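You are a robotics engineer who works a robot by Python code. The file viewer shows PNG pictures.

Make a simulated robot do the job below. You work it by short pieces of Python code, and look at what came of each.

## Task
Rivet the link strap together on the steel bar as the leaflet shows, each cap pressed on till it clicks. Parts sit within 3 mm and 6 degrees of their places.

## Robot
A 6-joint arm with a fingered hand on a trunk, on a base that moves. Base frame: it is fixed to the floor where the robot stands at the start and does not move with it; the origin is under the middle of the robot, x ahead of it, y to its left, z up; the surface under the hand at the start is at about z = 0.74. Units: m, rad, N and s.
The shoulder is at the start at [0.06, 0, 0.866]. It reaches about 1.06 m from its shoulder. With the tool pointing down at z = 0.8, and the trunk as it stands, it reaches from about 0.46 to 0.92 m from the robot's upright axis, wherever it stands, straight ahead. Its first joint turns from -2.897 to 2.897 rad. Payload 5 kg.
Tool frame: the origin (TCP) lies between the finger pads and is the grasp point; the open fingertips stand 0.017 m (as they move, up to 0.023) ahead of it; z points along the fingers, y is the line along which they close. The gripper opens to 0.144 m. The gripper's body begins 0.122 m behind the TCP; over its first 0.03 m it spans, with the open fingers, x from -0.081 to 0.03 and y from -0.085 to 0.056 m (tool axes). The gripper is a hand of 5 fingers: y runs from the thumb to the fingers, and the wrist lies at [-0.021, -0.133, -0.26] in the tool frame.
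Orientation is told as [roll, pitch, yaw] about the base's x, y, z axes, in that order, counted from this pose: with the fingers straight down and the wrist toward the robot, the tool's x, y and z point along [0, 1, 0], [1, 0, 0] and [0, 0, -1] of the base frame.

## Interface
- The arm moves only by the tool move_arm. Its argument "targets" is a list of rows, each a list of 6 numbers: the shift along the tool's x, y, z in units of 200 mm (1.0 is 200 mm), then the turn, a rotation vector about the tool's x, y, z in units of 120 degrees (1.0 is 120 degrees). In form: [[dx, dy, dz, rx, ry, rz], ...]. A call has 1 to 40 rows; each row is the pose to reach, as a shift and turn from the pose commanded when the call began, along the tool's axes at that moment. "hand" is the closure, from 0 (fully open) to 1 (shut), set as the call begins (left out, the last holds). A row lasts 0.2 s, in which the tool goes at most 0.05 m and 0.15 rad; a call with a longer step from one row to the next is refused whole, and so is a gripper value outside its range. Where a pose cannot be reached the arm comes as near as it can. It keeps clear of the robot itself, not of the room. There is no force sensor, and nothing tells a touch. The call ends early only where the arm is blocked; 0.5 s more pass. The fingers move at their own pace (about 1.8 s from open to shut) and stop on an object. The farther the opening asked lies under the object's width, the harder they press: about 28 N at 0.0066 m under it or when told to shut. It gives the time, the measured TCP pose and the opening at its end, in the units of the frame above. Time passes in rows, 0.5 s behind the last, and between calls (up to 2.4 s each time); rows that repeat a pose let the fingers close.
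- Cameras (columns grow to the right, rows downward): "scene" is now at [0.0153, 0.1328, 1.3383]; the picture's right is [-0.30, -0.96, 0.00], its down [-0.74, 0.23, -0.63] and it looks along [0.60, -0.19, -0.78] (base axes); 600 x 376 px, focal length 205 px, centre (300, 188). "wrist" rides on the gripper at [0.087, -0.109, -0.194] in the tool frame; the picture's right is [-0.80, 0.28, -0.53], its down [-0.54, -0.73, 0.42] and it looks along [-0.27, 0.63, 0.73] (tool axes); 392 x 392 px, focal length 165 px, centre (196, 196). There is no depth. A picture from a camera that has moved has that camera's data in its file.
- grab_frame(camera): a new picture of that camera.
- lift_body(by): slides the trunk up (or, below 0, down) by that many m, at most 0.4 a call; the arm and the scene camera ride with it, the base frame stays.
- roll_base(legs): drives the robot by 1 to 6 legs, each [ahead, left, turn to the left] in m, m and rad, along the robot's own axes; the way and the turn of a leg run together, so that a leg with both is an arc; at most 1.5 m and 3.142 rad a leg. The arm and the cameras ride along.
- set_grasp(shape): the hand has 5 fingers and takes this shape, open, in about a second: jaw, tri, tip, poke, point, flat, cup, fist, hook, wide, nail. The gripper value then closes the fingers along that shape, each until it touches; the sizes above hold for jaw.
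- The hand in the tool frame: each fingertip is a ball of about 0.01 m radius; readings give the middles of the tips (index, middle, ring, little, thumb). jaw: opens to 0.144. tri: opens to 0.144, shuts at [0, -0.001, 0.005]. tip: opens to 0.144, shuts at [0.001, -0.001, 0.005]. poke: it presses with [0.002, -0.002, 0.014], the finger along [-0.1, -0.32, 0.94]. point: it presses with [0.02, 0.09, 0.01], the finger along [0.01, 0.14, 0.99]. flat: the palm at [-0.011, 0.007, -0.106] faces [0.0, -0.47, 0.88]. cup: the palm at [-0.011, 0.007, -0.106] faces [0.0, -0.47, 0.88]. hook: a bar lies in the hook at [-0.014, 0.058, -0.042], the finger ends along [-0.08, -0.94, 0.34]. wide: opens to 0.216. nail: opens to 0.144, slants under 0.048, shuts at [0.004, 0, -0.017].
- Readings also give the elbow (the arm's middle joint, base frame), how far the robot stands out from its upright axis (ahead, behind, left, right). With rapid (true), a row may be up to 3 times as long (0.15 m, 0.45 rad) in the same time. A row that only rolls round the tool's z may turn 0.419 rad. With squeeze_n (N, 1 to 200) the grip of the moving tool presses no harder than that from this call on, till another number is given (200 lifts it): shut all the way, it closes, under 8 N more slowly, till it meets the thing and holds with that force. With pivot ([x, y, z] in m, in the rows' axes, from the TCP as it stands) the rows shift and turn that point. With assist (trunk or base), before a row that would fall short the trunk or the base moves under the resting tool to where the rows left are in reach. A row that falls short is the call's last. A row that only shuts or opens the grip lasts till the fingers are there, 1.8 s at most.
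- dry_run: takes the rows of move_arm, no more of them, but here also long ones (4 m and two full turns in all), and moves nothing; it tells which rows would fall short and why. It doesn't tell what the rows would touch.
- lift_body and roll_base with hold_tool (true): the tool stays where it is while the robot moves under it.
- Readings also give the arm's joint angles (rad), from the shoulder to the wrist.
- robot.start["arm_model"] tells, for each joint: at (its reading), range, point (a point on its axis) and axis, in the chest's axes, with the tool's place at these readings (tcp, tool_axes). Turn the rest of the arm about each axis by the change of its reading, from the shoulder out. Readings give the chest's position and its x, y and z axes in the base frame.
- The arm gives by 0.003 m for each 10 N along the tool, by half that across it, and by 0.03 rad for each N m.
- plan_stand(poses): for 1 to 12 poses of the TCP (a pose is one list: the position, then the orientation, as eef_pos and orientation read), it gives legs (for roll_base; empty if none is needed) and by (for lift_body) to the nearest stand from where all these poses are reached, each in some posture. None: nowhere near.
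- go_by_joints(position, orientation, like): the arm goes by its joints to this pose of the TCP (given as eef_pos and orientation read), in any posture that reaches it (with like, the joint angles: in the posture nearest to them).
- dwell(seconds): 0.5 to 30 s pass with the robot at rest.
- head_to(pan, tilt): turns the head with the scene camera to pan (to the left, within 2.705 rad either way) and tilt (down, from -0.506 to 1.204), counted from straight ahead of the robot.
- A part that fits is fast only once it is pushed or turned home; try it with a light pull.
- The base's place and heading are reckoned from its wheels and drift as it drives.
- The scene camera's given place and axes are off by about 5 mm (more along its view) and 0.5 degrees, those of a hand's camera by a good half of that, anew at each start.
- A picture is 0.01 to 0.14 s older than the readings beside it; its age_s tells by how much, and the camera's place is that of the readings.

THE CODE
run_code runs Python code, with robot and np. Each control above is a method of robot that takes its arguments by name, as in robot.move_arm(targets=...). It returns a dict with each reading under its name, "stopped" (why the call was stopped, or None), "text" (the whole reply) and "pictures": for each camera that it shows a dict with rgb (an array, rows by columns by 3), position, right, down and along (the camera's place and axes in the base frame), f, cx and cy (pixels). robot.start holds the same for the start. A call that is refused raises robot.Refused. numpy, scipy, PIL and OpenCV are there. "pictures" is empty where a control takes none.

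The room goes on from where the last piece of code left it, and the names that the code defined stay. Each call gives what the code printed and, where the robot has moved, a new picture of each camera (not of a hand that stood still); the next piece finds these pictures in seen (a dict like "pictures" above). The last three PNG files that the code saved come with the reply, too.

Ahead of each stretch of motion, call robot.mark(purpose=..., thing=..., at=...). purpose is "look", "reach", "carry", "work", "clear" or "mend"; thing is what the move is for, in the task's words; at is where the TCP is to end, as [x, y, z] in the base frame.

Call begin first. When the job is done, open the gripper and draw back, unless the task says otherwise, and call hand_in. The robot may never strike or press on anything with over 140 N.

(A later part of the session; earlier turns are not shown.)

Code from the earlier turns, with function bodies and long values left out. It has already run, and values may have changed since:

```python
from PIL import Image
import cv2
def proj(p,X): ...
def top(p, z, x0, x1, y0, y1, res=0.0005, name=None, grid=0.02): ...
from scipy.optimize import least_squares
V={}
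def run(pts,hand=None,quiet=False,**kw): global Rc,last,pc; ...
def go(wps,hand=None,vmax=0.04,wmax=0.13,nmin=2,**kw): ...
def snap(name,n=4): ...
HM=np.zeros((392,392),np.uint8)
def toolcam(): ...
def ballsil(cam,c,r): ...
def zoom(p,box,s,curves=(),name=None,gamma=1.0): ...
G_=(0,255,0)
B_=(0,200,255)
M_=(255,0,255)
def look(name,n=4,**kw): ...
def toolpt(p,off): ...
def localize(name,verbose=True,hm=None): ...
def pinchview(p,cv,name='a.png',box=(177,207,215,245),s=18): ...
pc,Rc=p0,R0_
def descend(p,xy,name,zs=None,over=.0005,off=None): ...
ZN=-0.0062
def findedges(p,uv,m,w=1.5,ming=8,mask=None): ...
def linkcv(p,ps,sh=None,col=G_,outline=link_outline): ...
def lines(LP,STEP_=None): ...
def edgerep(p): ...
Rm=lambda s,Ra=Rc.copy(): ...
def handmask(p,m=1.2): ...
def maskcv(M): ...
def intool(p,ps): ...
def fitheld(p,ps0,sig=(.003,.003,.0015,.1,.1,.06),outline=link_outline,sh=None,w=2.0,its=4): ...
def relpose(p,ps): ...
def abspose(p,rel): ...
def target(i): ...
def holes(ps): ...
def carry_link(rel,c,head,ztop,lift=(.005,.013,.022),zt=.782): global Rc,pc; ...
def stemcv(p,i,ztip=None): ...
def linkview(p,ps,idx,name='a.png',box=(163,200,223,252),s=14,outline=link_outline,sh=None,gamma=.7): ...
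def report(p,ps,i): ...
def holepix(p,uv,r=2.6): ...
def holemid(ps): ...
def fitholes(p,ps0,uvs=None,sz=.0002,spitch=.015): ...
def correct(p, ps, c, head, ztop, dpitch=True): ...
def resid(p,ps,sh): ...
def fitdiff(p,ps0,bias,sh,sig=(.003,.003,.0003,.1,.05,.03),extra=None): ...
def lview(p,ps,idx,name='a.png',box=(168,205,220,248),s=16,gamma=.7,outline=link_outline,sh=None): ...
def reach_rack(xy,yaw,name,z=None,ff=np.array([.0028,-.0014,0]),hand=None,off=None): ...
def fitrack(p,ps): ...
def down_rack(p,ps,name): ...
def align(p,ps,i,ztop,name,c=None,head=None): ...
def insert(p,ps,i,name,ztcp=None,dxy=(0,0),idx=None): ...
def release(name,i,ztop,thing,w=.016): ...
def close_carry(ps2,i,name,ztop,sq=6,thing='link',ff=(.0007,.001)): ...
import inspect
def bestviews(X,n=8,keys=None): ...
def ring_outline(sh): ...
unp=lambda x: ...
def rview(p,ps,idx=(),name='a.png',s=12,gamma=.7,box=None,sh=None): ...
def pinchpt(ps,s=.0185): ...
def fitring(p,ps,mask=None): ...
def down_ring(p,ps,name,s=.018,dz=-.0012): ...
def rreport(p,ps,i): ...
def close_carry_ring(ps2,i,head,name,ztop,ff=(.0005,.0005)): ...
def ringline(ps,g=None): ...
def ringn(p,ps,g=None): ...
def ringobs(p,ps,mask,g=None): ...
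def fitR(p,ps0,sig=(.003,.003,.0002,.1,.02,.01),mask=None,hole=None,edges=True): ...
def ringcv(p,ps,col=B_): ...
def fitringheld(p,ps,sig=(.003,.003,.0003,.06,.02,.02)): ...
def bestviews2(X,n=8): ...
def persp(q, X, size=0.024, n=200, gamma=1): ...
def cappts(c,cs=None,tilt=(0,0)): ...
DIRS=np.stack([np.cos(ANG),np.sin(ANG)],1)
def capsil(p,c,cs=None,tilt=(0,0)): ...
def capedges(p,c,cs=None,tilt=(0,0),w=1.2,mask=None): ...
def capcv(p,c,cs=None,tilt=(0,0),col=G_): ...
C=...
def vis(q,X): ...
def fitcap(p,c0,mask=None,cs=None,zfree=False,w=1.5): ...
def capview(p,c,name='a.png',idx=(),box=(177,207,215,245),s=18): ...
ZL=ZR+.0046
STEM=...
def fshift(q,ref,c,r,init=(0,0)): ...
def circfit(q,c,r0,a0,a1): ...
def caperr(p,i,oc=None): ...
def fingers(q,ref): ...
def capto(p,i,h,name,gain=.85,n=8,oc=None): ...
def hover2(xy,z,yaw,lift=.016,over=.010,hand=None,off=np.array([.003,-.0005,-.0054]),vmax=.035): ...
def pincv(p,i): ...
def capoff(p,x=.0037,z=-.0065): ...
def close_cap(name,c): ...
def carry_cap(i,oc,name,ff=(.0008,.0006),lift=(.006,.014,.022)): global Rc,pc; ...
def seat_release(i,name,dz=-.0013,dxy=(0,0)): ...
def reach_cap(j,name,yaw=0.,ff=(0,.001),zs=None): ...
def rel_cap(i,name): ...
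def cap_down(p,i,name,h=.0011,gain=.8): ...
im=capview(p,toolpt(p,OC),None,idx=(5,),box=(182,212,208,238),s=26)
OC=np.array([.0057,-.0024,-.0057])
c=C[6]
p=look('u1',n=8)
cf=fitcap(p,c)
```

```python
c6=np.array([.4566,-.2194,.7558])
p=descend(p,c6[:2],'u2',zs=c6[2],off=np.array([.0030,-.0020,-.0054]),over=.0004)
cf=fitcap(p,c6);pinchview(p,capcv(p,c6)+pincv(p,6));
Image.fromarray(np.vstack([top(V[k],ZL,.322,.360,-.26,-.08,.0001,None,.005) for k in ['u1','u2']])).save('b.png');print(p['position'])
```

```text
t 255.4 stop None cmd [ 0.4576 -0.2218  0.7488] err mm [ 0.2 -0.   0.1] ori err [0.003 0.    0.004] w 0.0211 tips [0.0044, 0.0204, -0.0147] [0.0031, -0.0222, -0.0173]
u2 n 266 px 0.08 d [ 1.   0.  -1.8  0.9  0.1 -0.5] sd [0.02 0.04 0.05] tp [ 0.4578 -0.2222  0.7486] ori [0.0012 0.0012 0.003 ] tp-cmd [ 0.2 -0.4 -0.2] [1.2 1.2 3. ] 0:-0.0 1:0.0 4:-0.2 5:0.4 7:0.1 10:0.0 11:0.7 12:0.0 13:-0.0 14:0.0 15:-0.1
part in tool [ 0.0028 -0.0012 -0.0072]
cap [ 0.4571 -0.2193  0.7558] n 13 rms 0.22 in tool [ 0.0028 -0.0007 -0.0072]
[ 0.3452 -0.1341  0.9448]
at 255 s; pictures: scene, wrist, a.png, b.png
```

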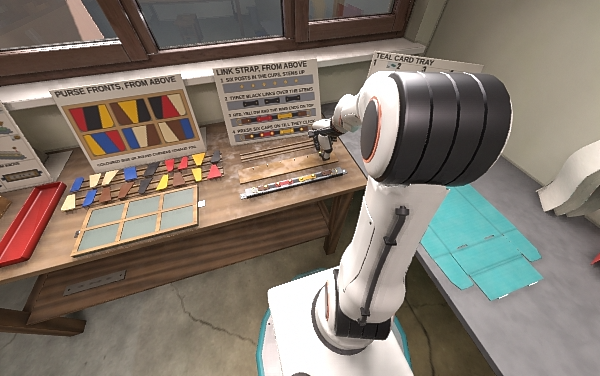

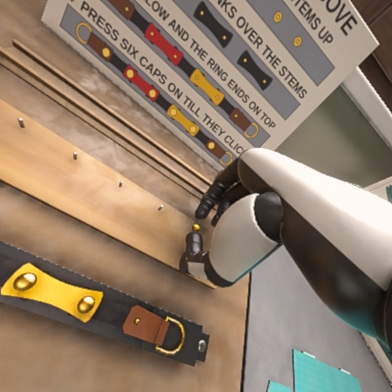

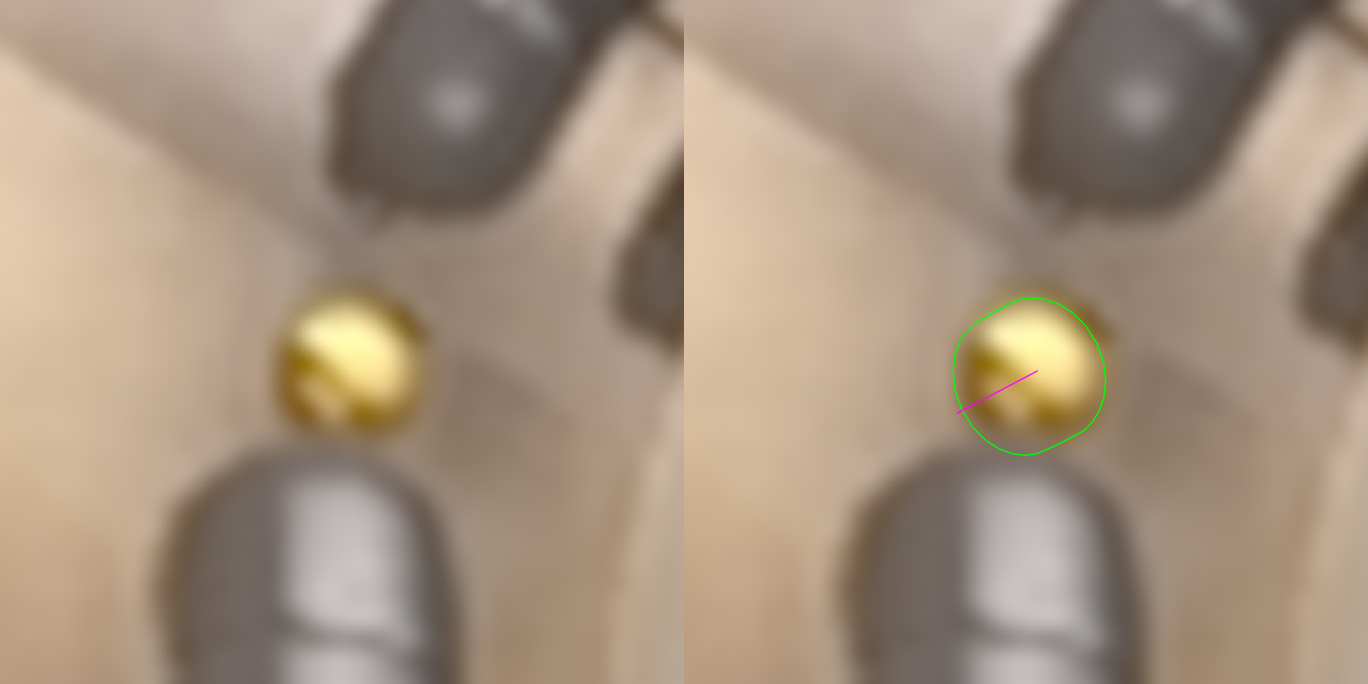

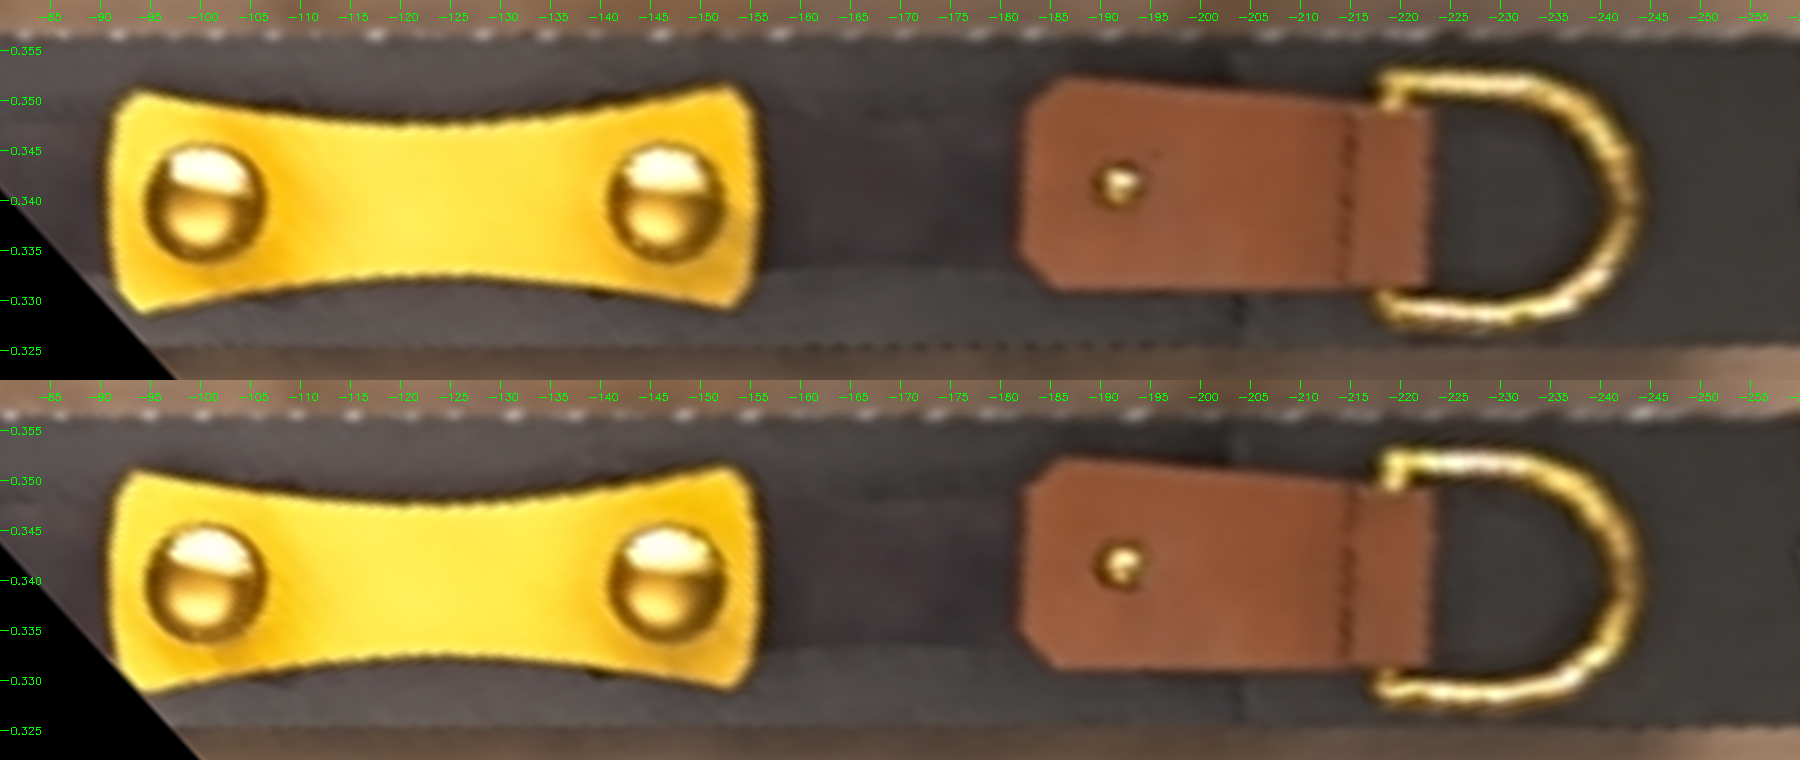

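```python
STEM[6]=np.array([.3414,-.1914])
t=pc+[.0007,0,.0007]
r=run([(t,Rc)]*3,hand=1,squeeze_n=5)
p=look('u3',n=10,verbose=False);oc=capoff(p,z=p['tp'][2]-c6[2]);print(oc,r['width'],p['tR'].T@(c6-p['tp']));capview(p,toolpt(p,oc),box=(182,212,208,238),s=26)
assert .002<r['width']<.007 and abs(oc[1]+.0024)<.0015
oc=np.array([.0035,-.0024,np.clip(oc[2],-.007,-.0055)])
p,OC=carry_cap(6,oc,'u4',ff=(0,.001),lift=(.003,.007,.014,.021))
```

```text
t 257.3 stop None cmd [ 0.4583 -0.2218  0.7495] err mm [-0.  -0.5  0.8] ori err [0.003 0.    0.004] w 0.0022 tips [0.005, 0.0111, -0.0151] [0.0034, -0.0148, -0.0168]
index mm [ 0.76 -1.69] thumb mm [-0.15 -0.78]
[ 0.004  -0.0036 -0.0062] 0.0022 [ 0.0034 -0.0022 -0.0062]
t 259.8 stop None cmd [ 0.3438 -0.1939  0.763 ] err mm [-1.2  1.3 -0.7] ori err [ 0.003 -0.002  0.004] w 0.0018 tips [0.005, 0.0111, -0.0151] [0.0034, -0.0148, -0.0168]
u4 n 354 px 0.07 d [ 0.5 -1.4 -0.2 -0.3  0.1  1.5] sd [0.08 0.14 0.14] tp [ 0.3438 -0.1938  0.7623] ori [ 0.0002 -0.0023  0.0032] tp-cmd [ 0.   0.1 -0.7] [ 0.2 -2.3  3.2] 0:0.1 1:-0.2 2:-0.0 4:0.2 5:-0.1 9:-0.1 12:0.1 14:0.1
index mm [ 0.78 -1.56] thumb mm [ 0.04 -0.3 ]
oc [ 0.0041 -0.0033 -0.0062]
cap-stem mm [-0.93  1.65  7.3 ]
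at 260 s; pictures: scene, wrist, a.png, b.png
```

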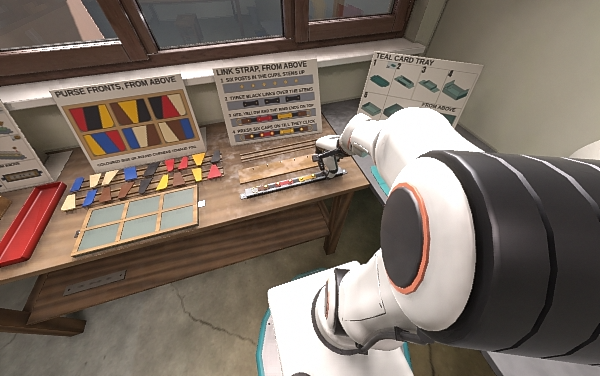

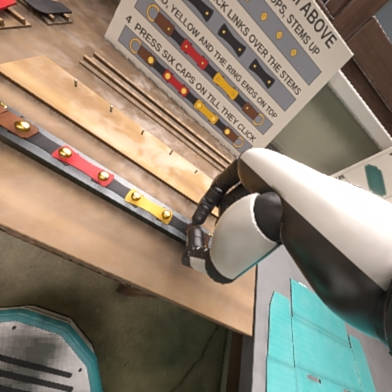

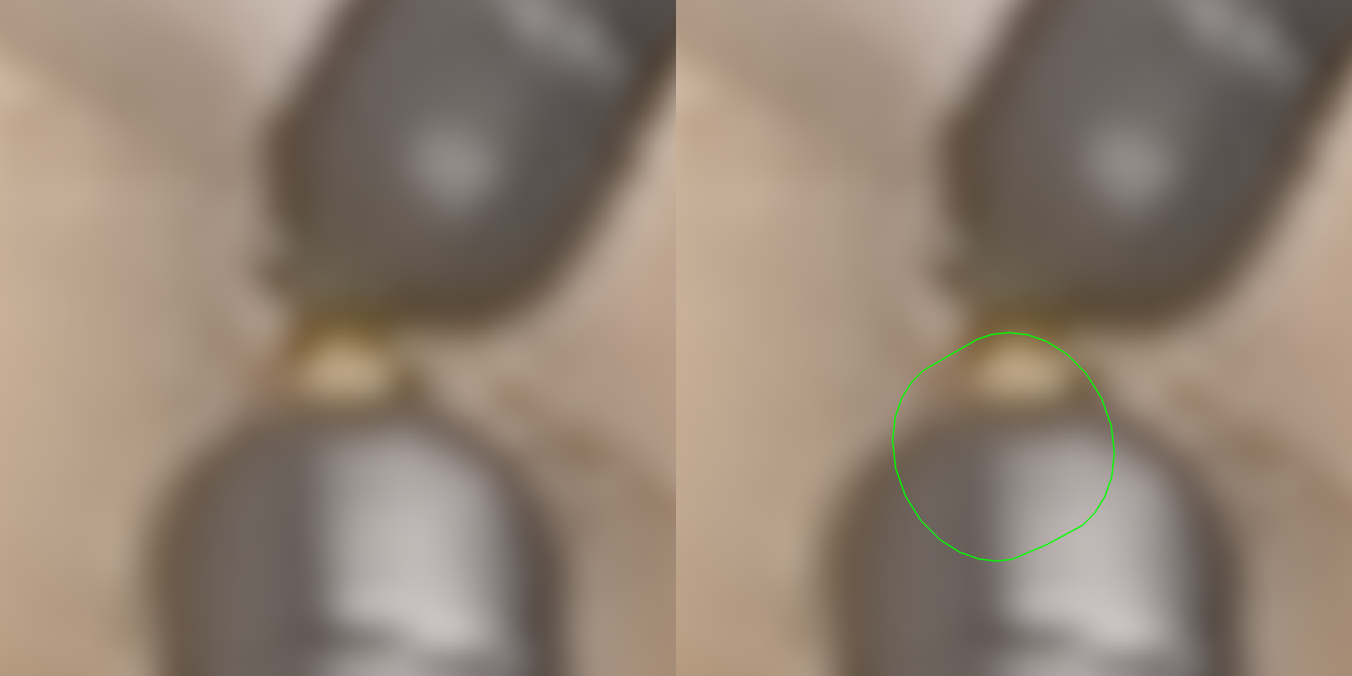

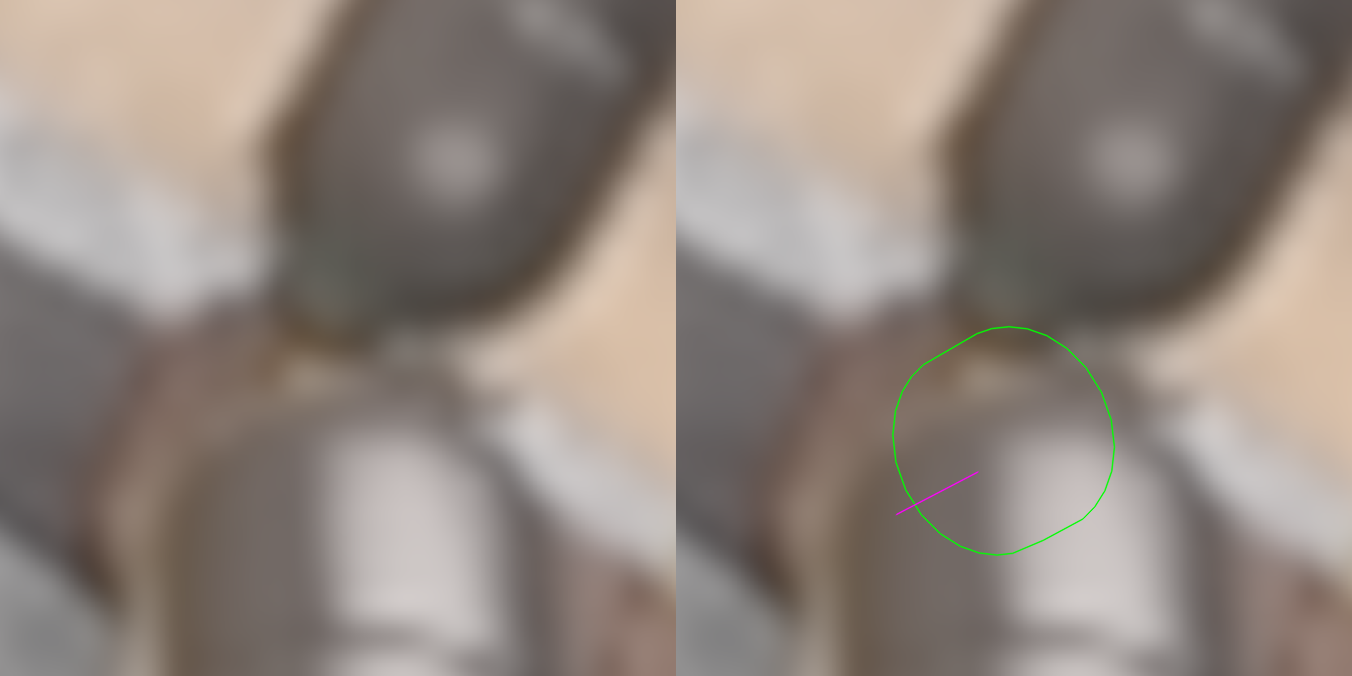

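```python
OC=np.array([.0040,-.0030,-.0062]);caperr(p,6)
p=capto(p,6,.0056,'u5',gain=.65,n=12);fingers(p,V['u4']);capview(p,toolpt(p,OC),idx=(6,),box=(182,212,208,238),s=26);
```

```text
cap-stem mm [-0.59  1.55  7.28]
t 260.3 stop None cmd [ 0.3442 -0.1949  0.7614] err mm [-1.  -0.1  0.4] ori err [0.003 0.    0.004] w 0.0018 tips [0.005, 0.0111, -0.0151] [0.0034, -0.0148, -0.0168]
u5 n 353 px 0.07 d [-0.4 -0.6  0.3  0.7  0.2  0.5] sd [0.08 0.13 0.14] tp [ 0.3447 -0.1955  0.7615] ori [0.0007 0.0003 0.0043] tp-cmd [ 0.5 -0.6  0.2] [0.7 0.3 4.3] 0:0.1 1:-0.2 2:0.0 4:0.2 5:-0.1 9:-0.0 12:0.1 14:0.1
cap-stem mm [ 0.31 -0.14  6.48]
index mm [-0.08 -0.04] thumb mm [-0.   -0.01]
at 260 s; pictures: scene, wrist, a.png
```

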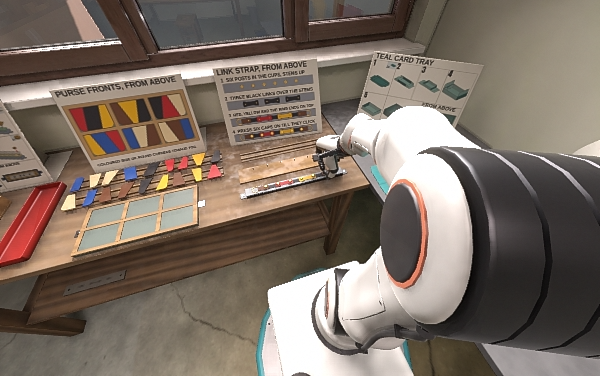

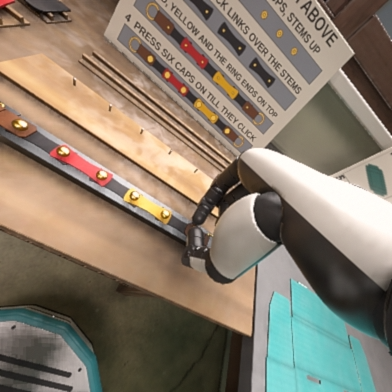

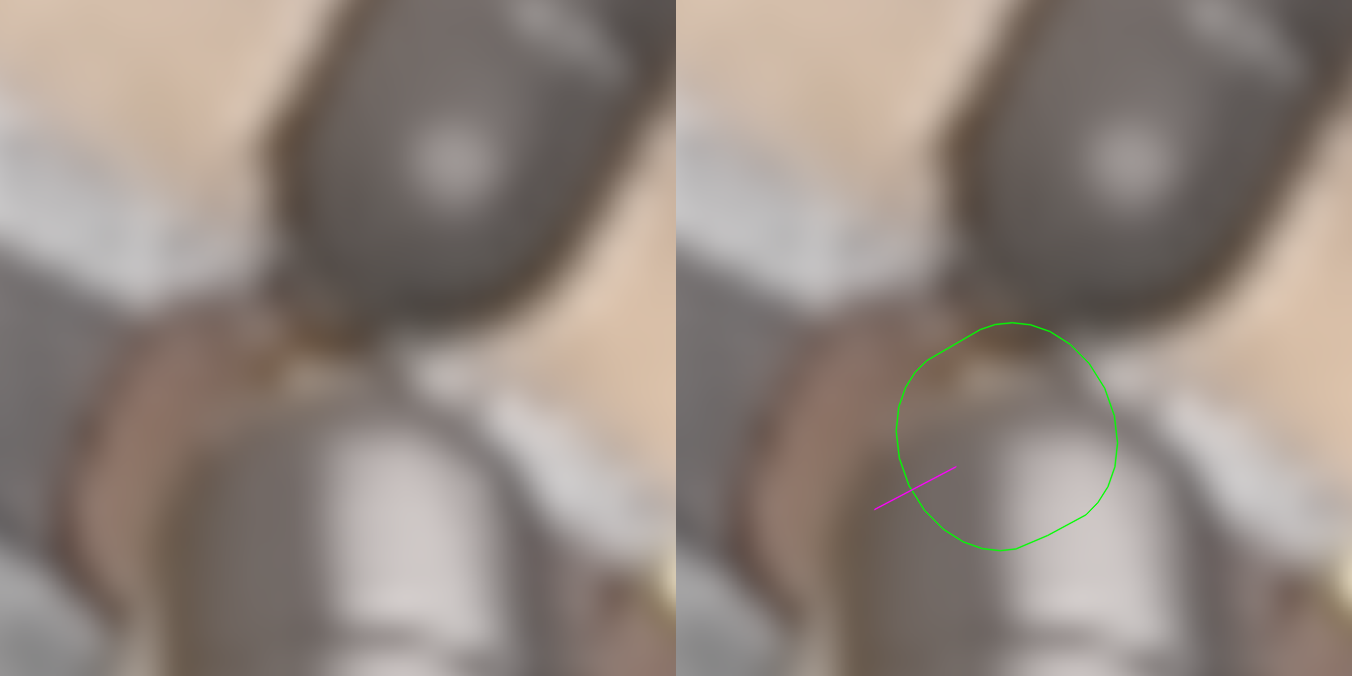

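```python
p=cap_down(p,6,'u6',h=.0012)
```

```text
t 261.3 stop None cmd [ 0.3439 -0.1948  0.7561] err mm [-2.2 -1.   0.4] ori err [0.001 0.    0.004] w 0.0022 tips [0.005, 0.0111, -0.0151] [0.0034, -0.0148, -0.0168]
u6 n 347 px 0.07 d [ 0.   0.3 -0.7  2.1 -0.1  0.9] sd [0.08 0.14 0.14] tp [ 0.3435 -0.1959  0.756 ] ori [0.0002 0.0003 0.0039] tp-cmd [-0.4 -1.1 -0.1] [0.2 0.3 3.9] 0:0.0 1:-0.1 2:-0.0 4:0.2 5:-0.1 9:-0.0 12:0.1 14:0.1
cap-stem mm [-0.88 -0.53  0.95]
index mm [0.03 0.07] thumb mm [-0.   -0.03]
at 261 s; pictures: scene, wrist, a.png
```

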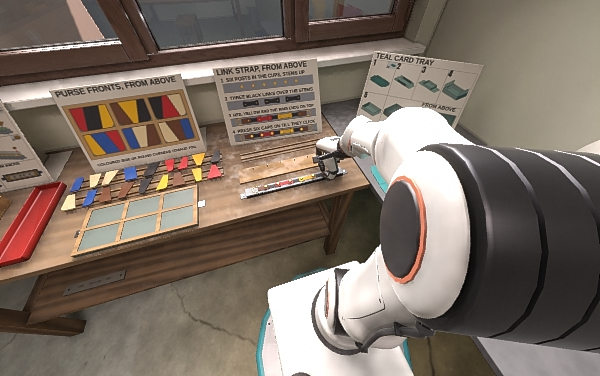

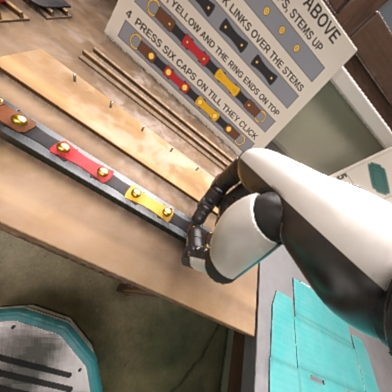

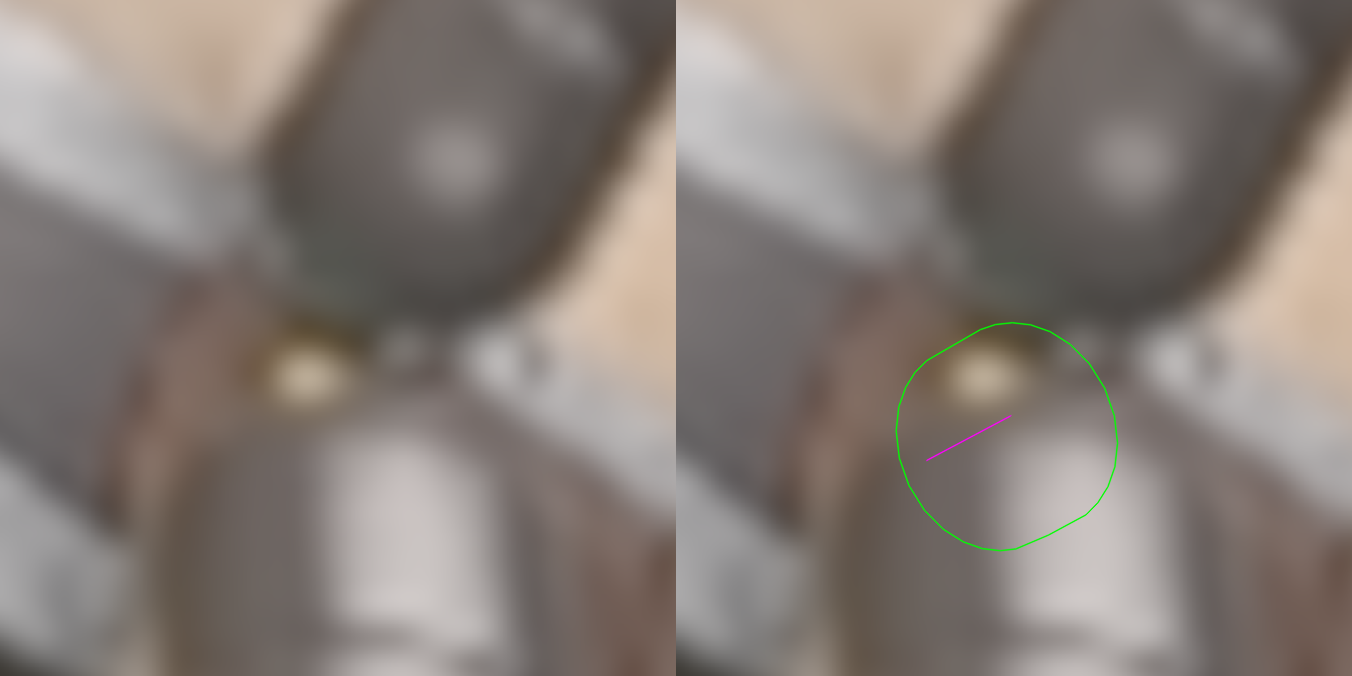

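```python
p=rel_cap(6,'u');cf=fitcap(p,np.r_[STEM[6],ZL+.0012])
top(p,ZL,.322,.360,-.26,.06,.00018,'b.png',.01);
```

```text
t 262.9 stop None cmd [ 0.3439 -0.1948  0.7561] err mm [-2.3 -0.9  0.6] ori err [0.003 0.    0.004] w 0.0216 tips [0.0037, 0.021, -0.0152] [0.0034, -0.0223, -0.0168]
cap [ 0.3433 -0.1913  0.7625] n 14 rms 0.36 in tool [ 0.0045 -0.0002 -0.0063]
at 263 s; pictures: scene, wrist, c.png, b.png
```

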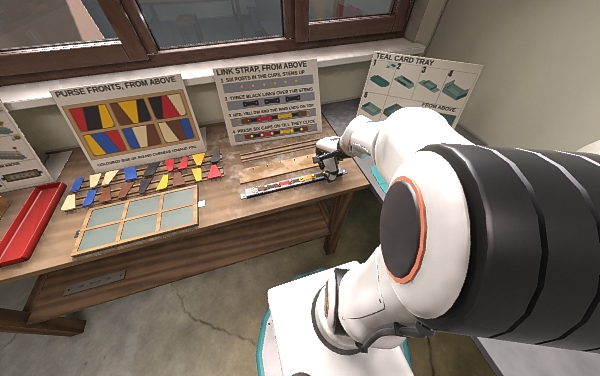

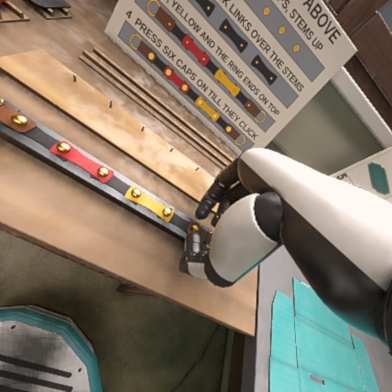

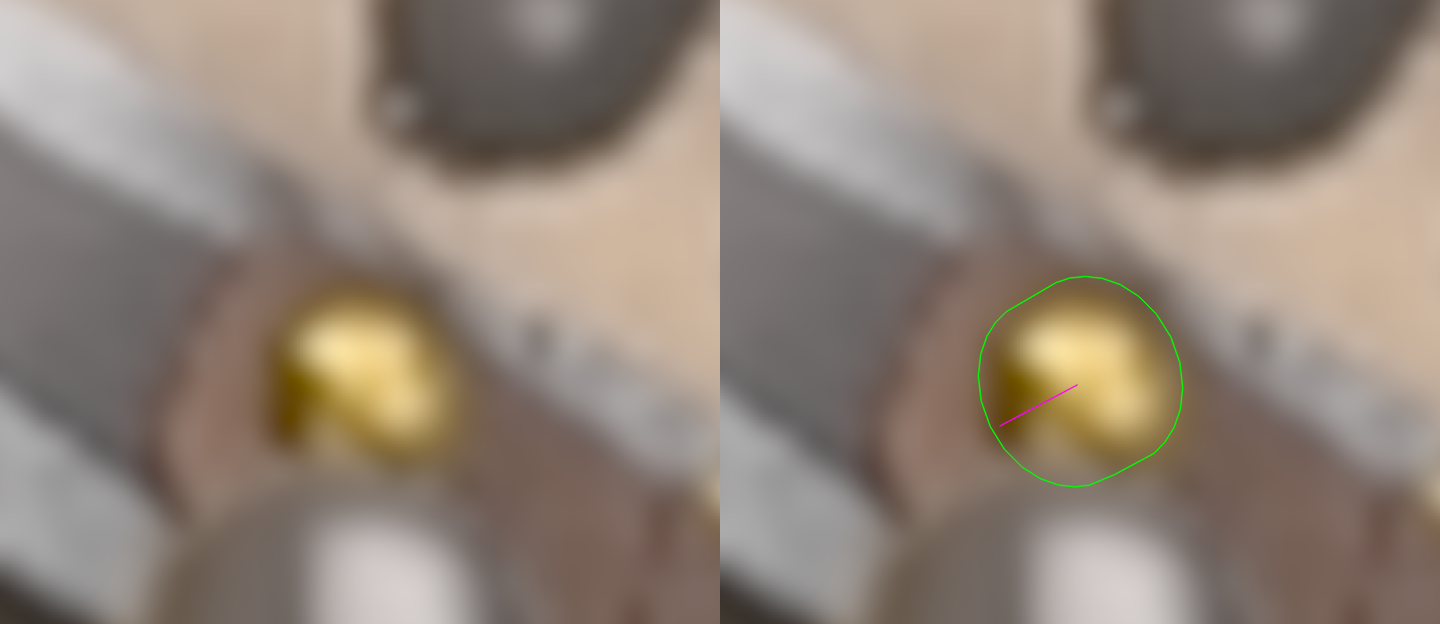

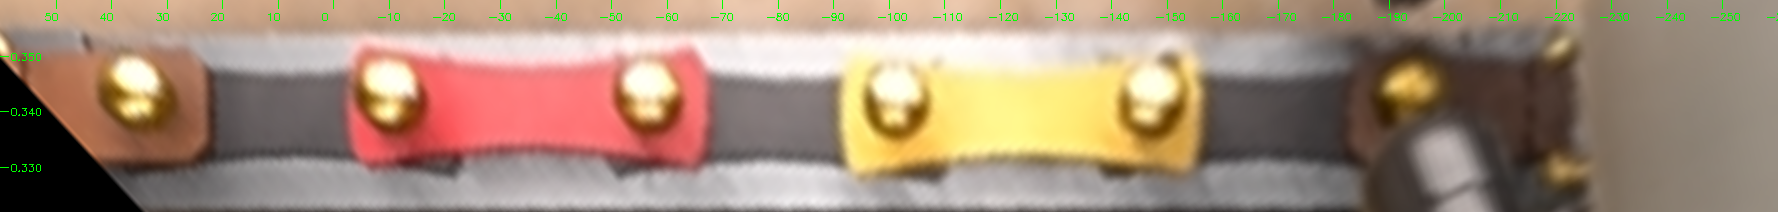

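```python
CC=dict(r=.0056,hc=.00475,hd=0.)
def capedges2(p,c,cs,w=1.2,mask=None):
    uv,_=capsil(p,c,cs);m=DIRS
    e,ok,gm=findedges(p,uv,m,w,mask=mask);return (e*m).sum(1),ok,gm
def fitcap3(keys,c0,cs=CC,edge=capedges,verbose=True):
    c=np.array(c0,float)
    for it in range(4):
        O=[(V[k],)+edge(V[k],c,cs,mask=handmask(V[k])) for k in keys if vis(V[k],c+[0,0,.003])]
        s=least_squares(lambda x:np.concatenate([((capsil(q,x,cs)[1]-e)*np.clip(gm/30,.3,1))[ok] for q,e,ok,gm in O]),c,x_scale=1e-3,loss='cauchy',f_scale=.25);c=s.x
    if verbose: print('cap',c[:2],'h mm',((c[2]-ZL)*1e3).round(2),'views',len(O),'n',len(s.fun),'rms',np.std(s.fun).round(2))
    return c
KS={1:['q4','q6','r1','r2','r4','r7','s4','s7','t4','t6','u4','u8'],2:['r1','r2','r4','r7','s1','s2','s4','s7','t4','t6','u4','u8'],3:['s1','s2','s4','s7','t1','t2','t4','t6','u4','u8'],4:['t1','t2','t4','t6','u1','u2','u4','u8'],5:['u1','u2','u4','u6','u8']}
CB={}
for i in KS: CB[i]=fitcap3(KS[i],np.r_[STEM[i],ZL+.001])
ims=[]
for i in KS:
    r_=[]
    for k in [k for k in KS[i] if vis(V[k],CB[i])][:12][::-1][:7]:
        u=proj(V[k],CB[i]+[0,0,.002]).astype(int);r_.append(zoom(V[k],(u[0]-12,u[1]-12,u[0]+12,u[1]+12),10,capcv(V[k],CB[i],CC)))
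    ims.append(np.hstack(r_+[np.zeros((240,240,3),np.uint8)]*(7-len(r_))))
Image.fromarray(np.vstack(ims)).save('a.png')
```

```text
cap [0.3413 0.0334] h mm 0.17 views 12 n 236 rms 0.31
cap [ 0.3409 -0.0118] h mm 0.65 views 12 n 260 rms 0.35
cap [ 0.3405 -0.0574] h mm 1.12 views 10 n 209 rms 0.32
cap [ 0.3397 -0.1014] h mm 2.01 views 8 n 214 rms 0.28
cap [ 0.3397 -0.1463] h mm 2.44 views 5 n 135 rms 0.29
at 263 s; pictures: a.png
```

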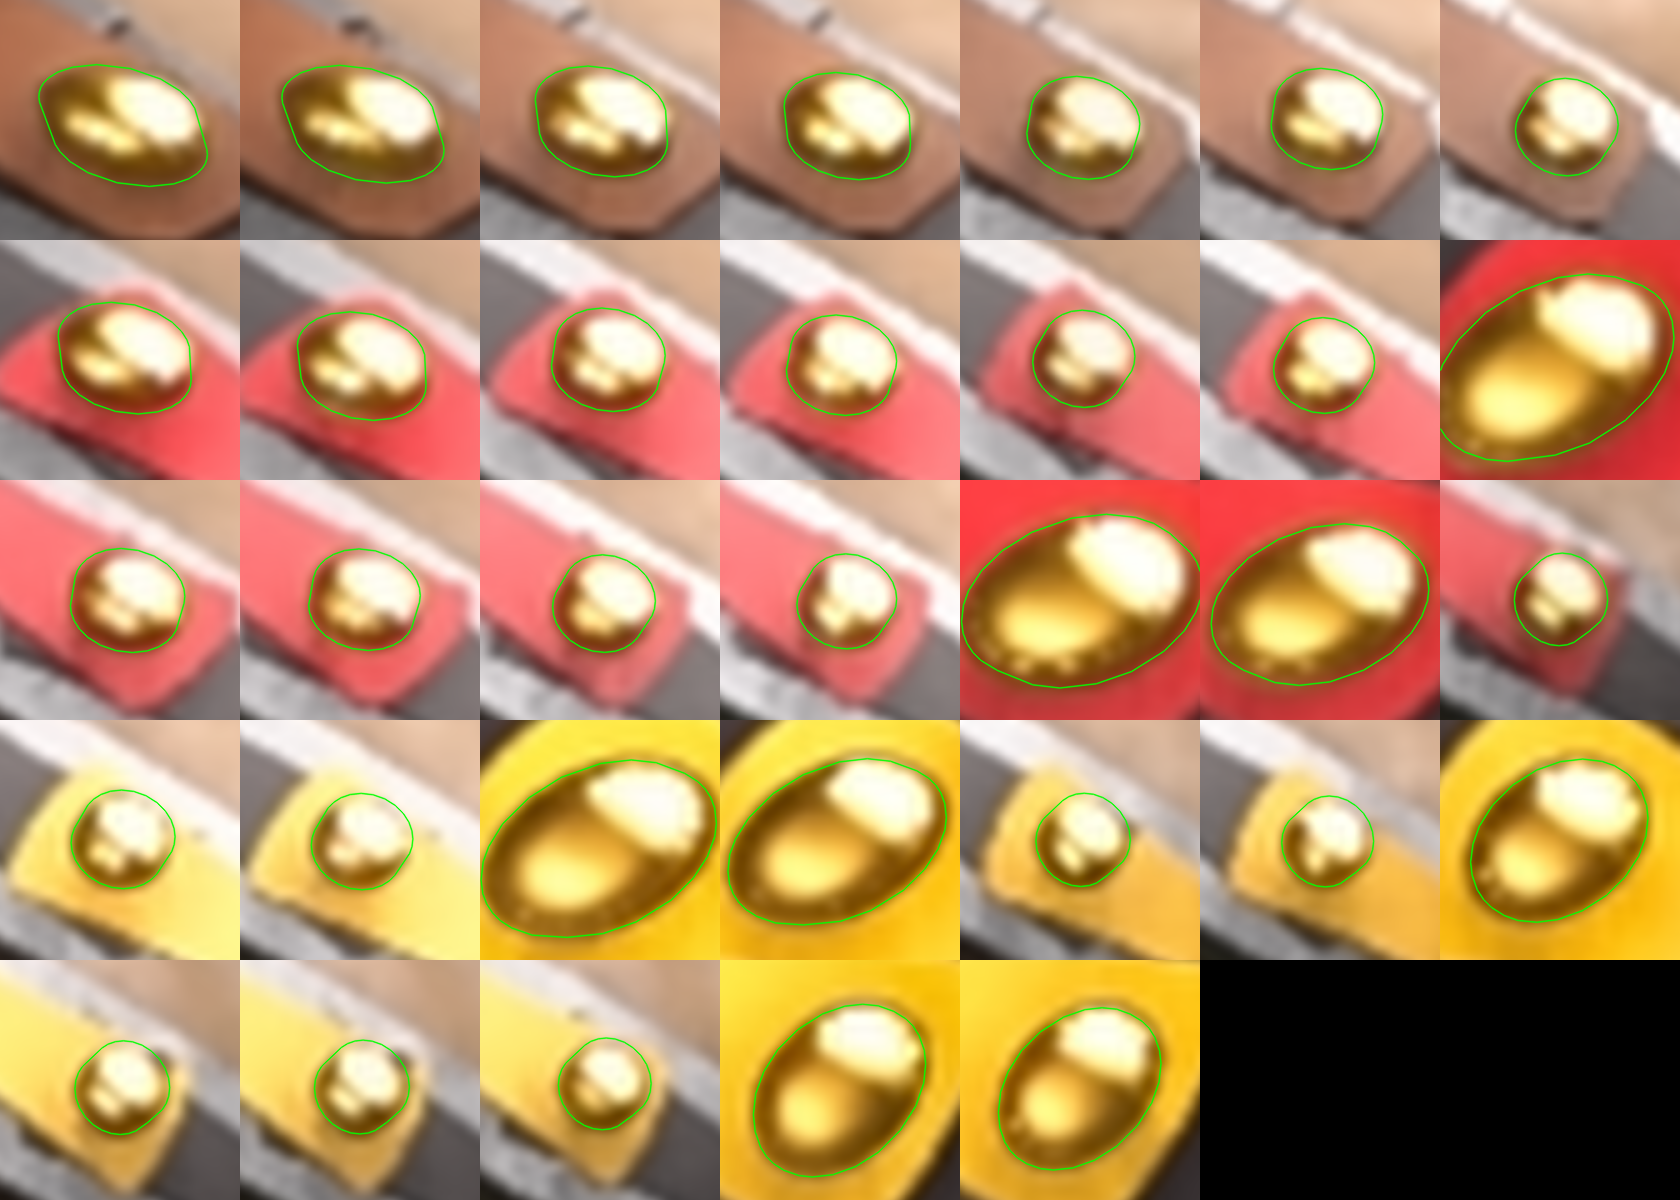

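```python
robot.mark(purpose='reach',thing='cap',at=[float(STEM[6][0])+.002,float(STEM[6][1])-.002,0.784])
t=np.r_[STEM[6]+[.0022,-.0012],.799]
run([(pc+[0,0,.008],Rc),(pc+[0,0,.022],Rc),(np.r_[t[:2],.793],Rc),(t,Rc)],squeeze_n=200)
r=robot.set_grasp(shape='poke');print(r['text']);last=r
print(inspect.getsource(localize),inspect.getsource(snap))
```

```text
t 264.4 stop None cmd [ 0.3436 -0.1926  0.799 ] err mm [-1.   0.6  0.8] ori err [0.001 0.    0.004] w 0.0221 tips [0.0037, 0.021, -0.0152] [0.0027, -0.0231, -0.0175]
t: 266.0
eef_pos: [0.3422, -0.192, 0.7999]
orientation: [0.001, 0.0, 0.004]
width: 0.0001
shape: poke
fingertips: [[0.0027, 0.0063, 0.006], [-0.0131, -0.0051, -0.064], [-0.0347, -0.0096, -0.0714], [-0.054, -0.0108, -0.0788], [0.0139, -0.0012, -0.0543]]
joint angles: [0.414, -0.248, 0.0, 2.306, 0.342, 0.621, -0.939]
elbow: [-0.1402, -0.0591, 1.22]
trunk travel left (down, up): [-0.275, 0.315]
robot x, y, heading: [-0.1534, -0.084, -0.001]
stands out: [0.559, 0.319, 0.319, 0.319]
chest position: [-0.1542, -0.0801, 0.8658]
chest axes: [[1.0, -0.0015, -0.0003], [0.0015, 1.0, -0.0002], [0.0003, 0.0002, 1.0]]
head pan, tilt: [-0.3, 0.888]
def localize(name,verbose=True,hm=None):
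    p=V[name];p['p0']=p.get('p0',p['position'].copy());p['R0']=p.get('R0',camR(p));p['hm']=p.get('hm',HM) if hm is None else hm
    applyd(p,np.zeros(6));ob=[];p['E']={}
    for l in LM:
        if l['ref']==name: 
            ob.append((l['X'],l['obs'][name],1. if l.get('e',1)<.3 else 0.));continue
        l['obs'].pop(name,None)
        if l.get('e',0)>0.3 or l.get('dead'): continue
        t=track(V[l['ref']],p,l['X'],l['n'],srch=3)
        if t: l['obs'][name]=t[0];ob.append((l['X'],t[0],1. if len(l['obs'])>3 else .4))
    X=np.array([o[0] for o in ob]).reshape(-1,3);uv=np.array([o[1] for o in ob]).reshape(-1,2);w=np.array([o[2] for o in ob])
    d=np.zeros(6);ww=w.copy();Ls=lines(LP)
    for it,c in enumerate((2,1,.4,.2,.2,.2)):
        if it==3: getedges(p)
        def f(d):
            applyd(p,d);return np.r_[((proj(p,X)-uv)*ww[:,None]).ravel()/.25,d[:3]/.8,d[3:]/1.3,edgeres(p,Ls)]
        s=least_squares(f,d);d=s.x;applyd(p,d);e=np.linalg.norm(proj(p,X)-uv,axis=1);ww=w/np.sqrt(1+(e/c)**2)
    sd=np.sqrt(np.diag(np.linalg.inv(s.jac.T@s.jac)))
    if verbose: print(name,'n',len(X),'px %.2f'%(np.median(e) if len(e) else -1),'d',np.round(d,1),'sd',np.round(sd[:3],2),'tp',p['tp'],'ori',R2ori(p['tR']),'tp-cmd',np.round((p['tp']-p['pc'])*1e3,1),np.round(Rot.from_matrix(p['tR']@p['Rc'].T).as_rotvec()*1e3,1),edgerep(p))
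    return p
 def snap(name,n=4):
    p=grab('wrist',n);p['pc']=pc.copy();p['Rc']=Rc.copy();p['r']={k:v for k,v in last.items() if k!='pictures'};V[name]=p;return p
at 266 s; pictures: scene, wrist
```

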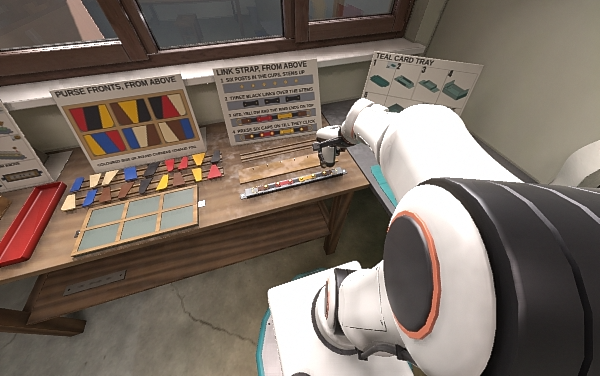

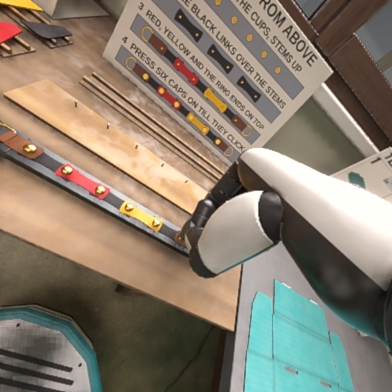

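```python
HMP=np.zeros((392,392),np.uint8)
cv2.fillPoly(HMP,[np.array([(238,148),(256,143),(300,163),(345,175),(392,195),(392,370),(335,322),(283,250),(235,275),(205,285),(186,268),(183,240),(181,225),(200,198),(215,180)],np.int32)],1)
def lookp(name,n=8,**kw): return look(name,n=n,hm=HMP.astype(HM.dtype),**kw)
p=lookp('v0')
tc=toolcam();ft=np.array(p['r']['fingertips'])
cv=[(ballsil(tc,ft[0],.009),G_),(ballsil(tc,ft[4],.0095),B_),(proj(tc,np.array([[.002,-.002,.014]])),M_)]+capcv(p,np.r_[STEM[6],ZL+.001],CC)
pinchview(p,cv,box=(165,200,225,270),s=13);
```

```text
v0 n 416 px 0.07 d [-0.2 -0.1 -0.4  1.2  0.3 -0.6] sd [0.07 0.14 0.15] tp [ 0.3436 -0.1935  0.8   ] ori [-0.0005 -0.0004  0.0027] tp-cmd [ 0.  -0.9  1. ] [-0.5 -0.4  2.7] 0:0.0 1:-0.2 2:-0.0 4:0.2 5:-0.1 9:0.4 12:0.1 14:0.2
at 266 s; pictures: a.png
```

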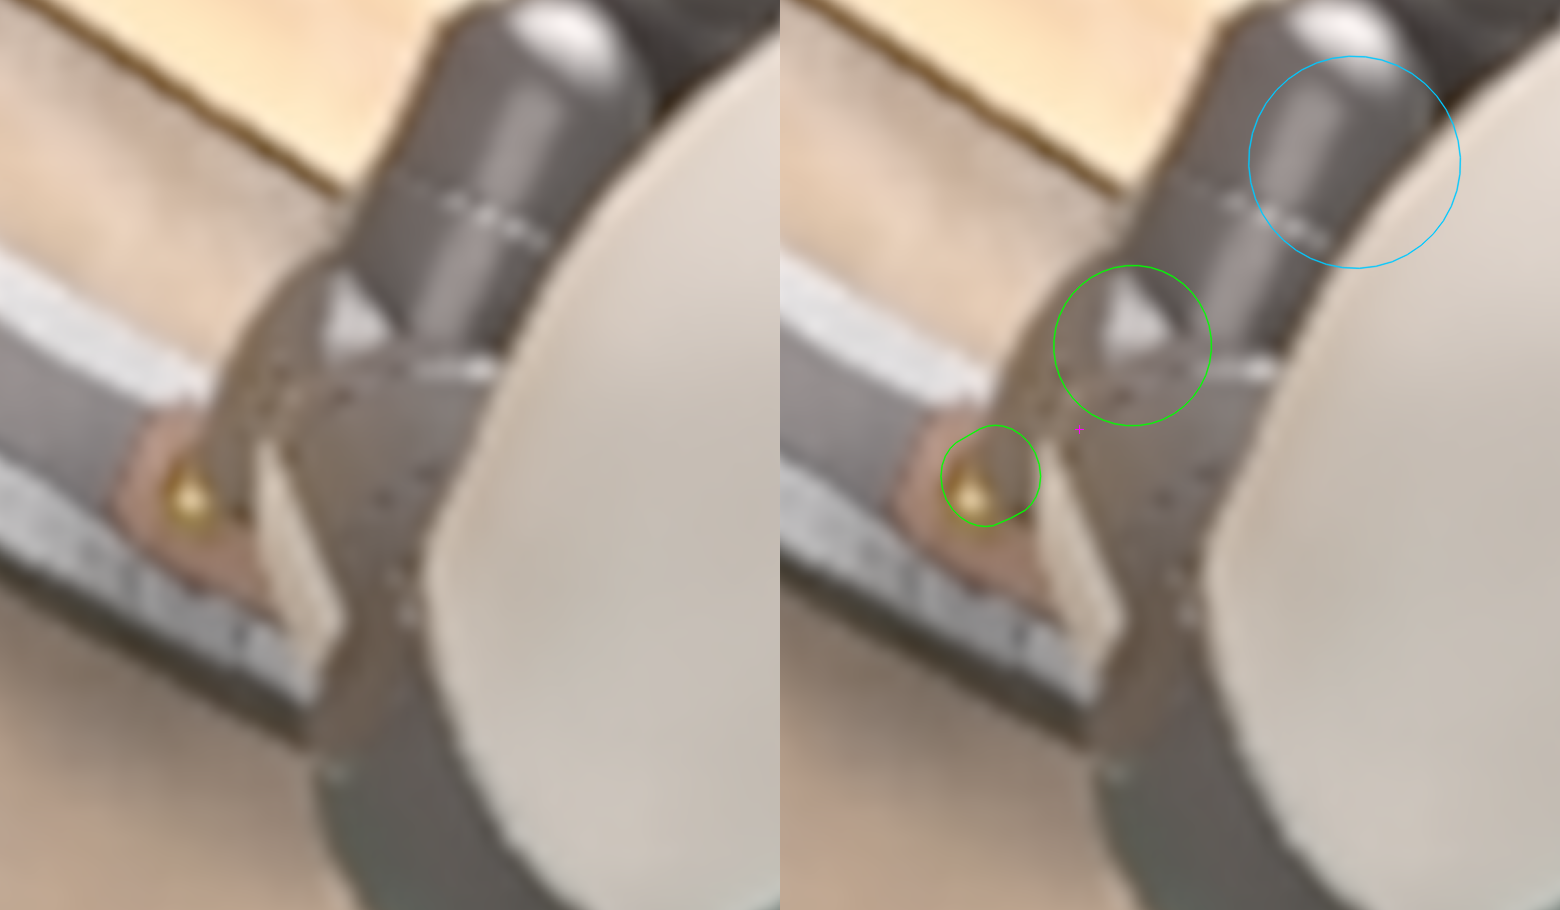

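```python
CAPXY={1:np.array([.3411,.0334]),2:np.array([.3409,-.0118]),3:np.array([.3404,-.0572]),4:np.array([.3402,-.1013]),5:np.array([.3401,-.1463]),6:np.array([.3413,-.1914])}
OP=np.array([.0025,.0042,.0143]);ZT=ZL+.0067
def tiperr(p,i):
    e=toolpt(p,OP)-np.r_[CAPXY[i],ZT];print('tip-cap mm',(e*1e3).round(2),'read tip',p['r']['fingertips'][0]);return e
e=tiperr(p,6);t=pc-e+[0,0,.003]
go([(np.r_[t[:2],t[2]+.005],Rc),(t,Rc)],vmax=.008)
p=lookp('v1');tiperr(p,6);pinchview(p,capcv(p,np.r_[CAPXY[6],ZL+.001],CC),box=(165,200,225,270),s=13);
```

```text
tip-cap mm [ 6.52  0.4  17.75] read tip [0.0027, 0.0063, 0.006]
t 267.1 stop None cmd [ 0.3371 -0.193   0.7843] err mm [-0.9 -0.4  0.3] ori err [0.003 0.    0.004] w 0.0001 tips [0.0028, 0.0003, 0.0045] [0.0097, -0.0039, -0.0579]
v1 n 397 px 0.07 d [ 0.4 -1.1  1.2 -0.7 -0.   0.5] sd [0.08 0.14 0.15] tp [ 0.3378 -0.1944  0.785 ] ori [ 0.0006 -0.0003  0.0038] tp-cmd [ 0.7 -1.4  0.8] [ 0.6 -0.3  3.8] 0:0.1 1:-0.2 2:0.0 4:0.2 5:-0.2 9:-0.1 12:0.1 14:0.2
tip-cap mm [ 0.65 -0.5   2.79] read tip [0.0028, 0.0003, 0.0045]
at 267 s; pictures: scene, wrist, a.png
```

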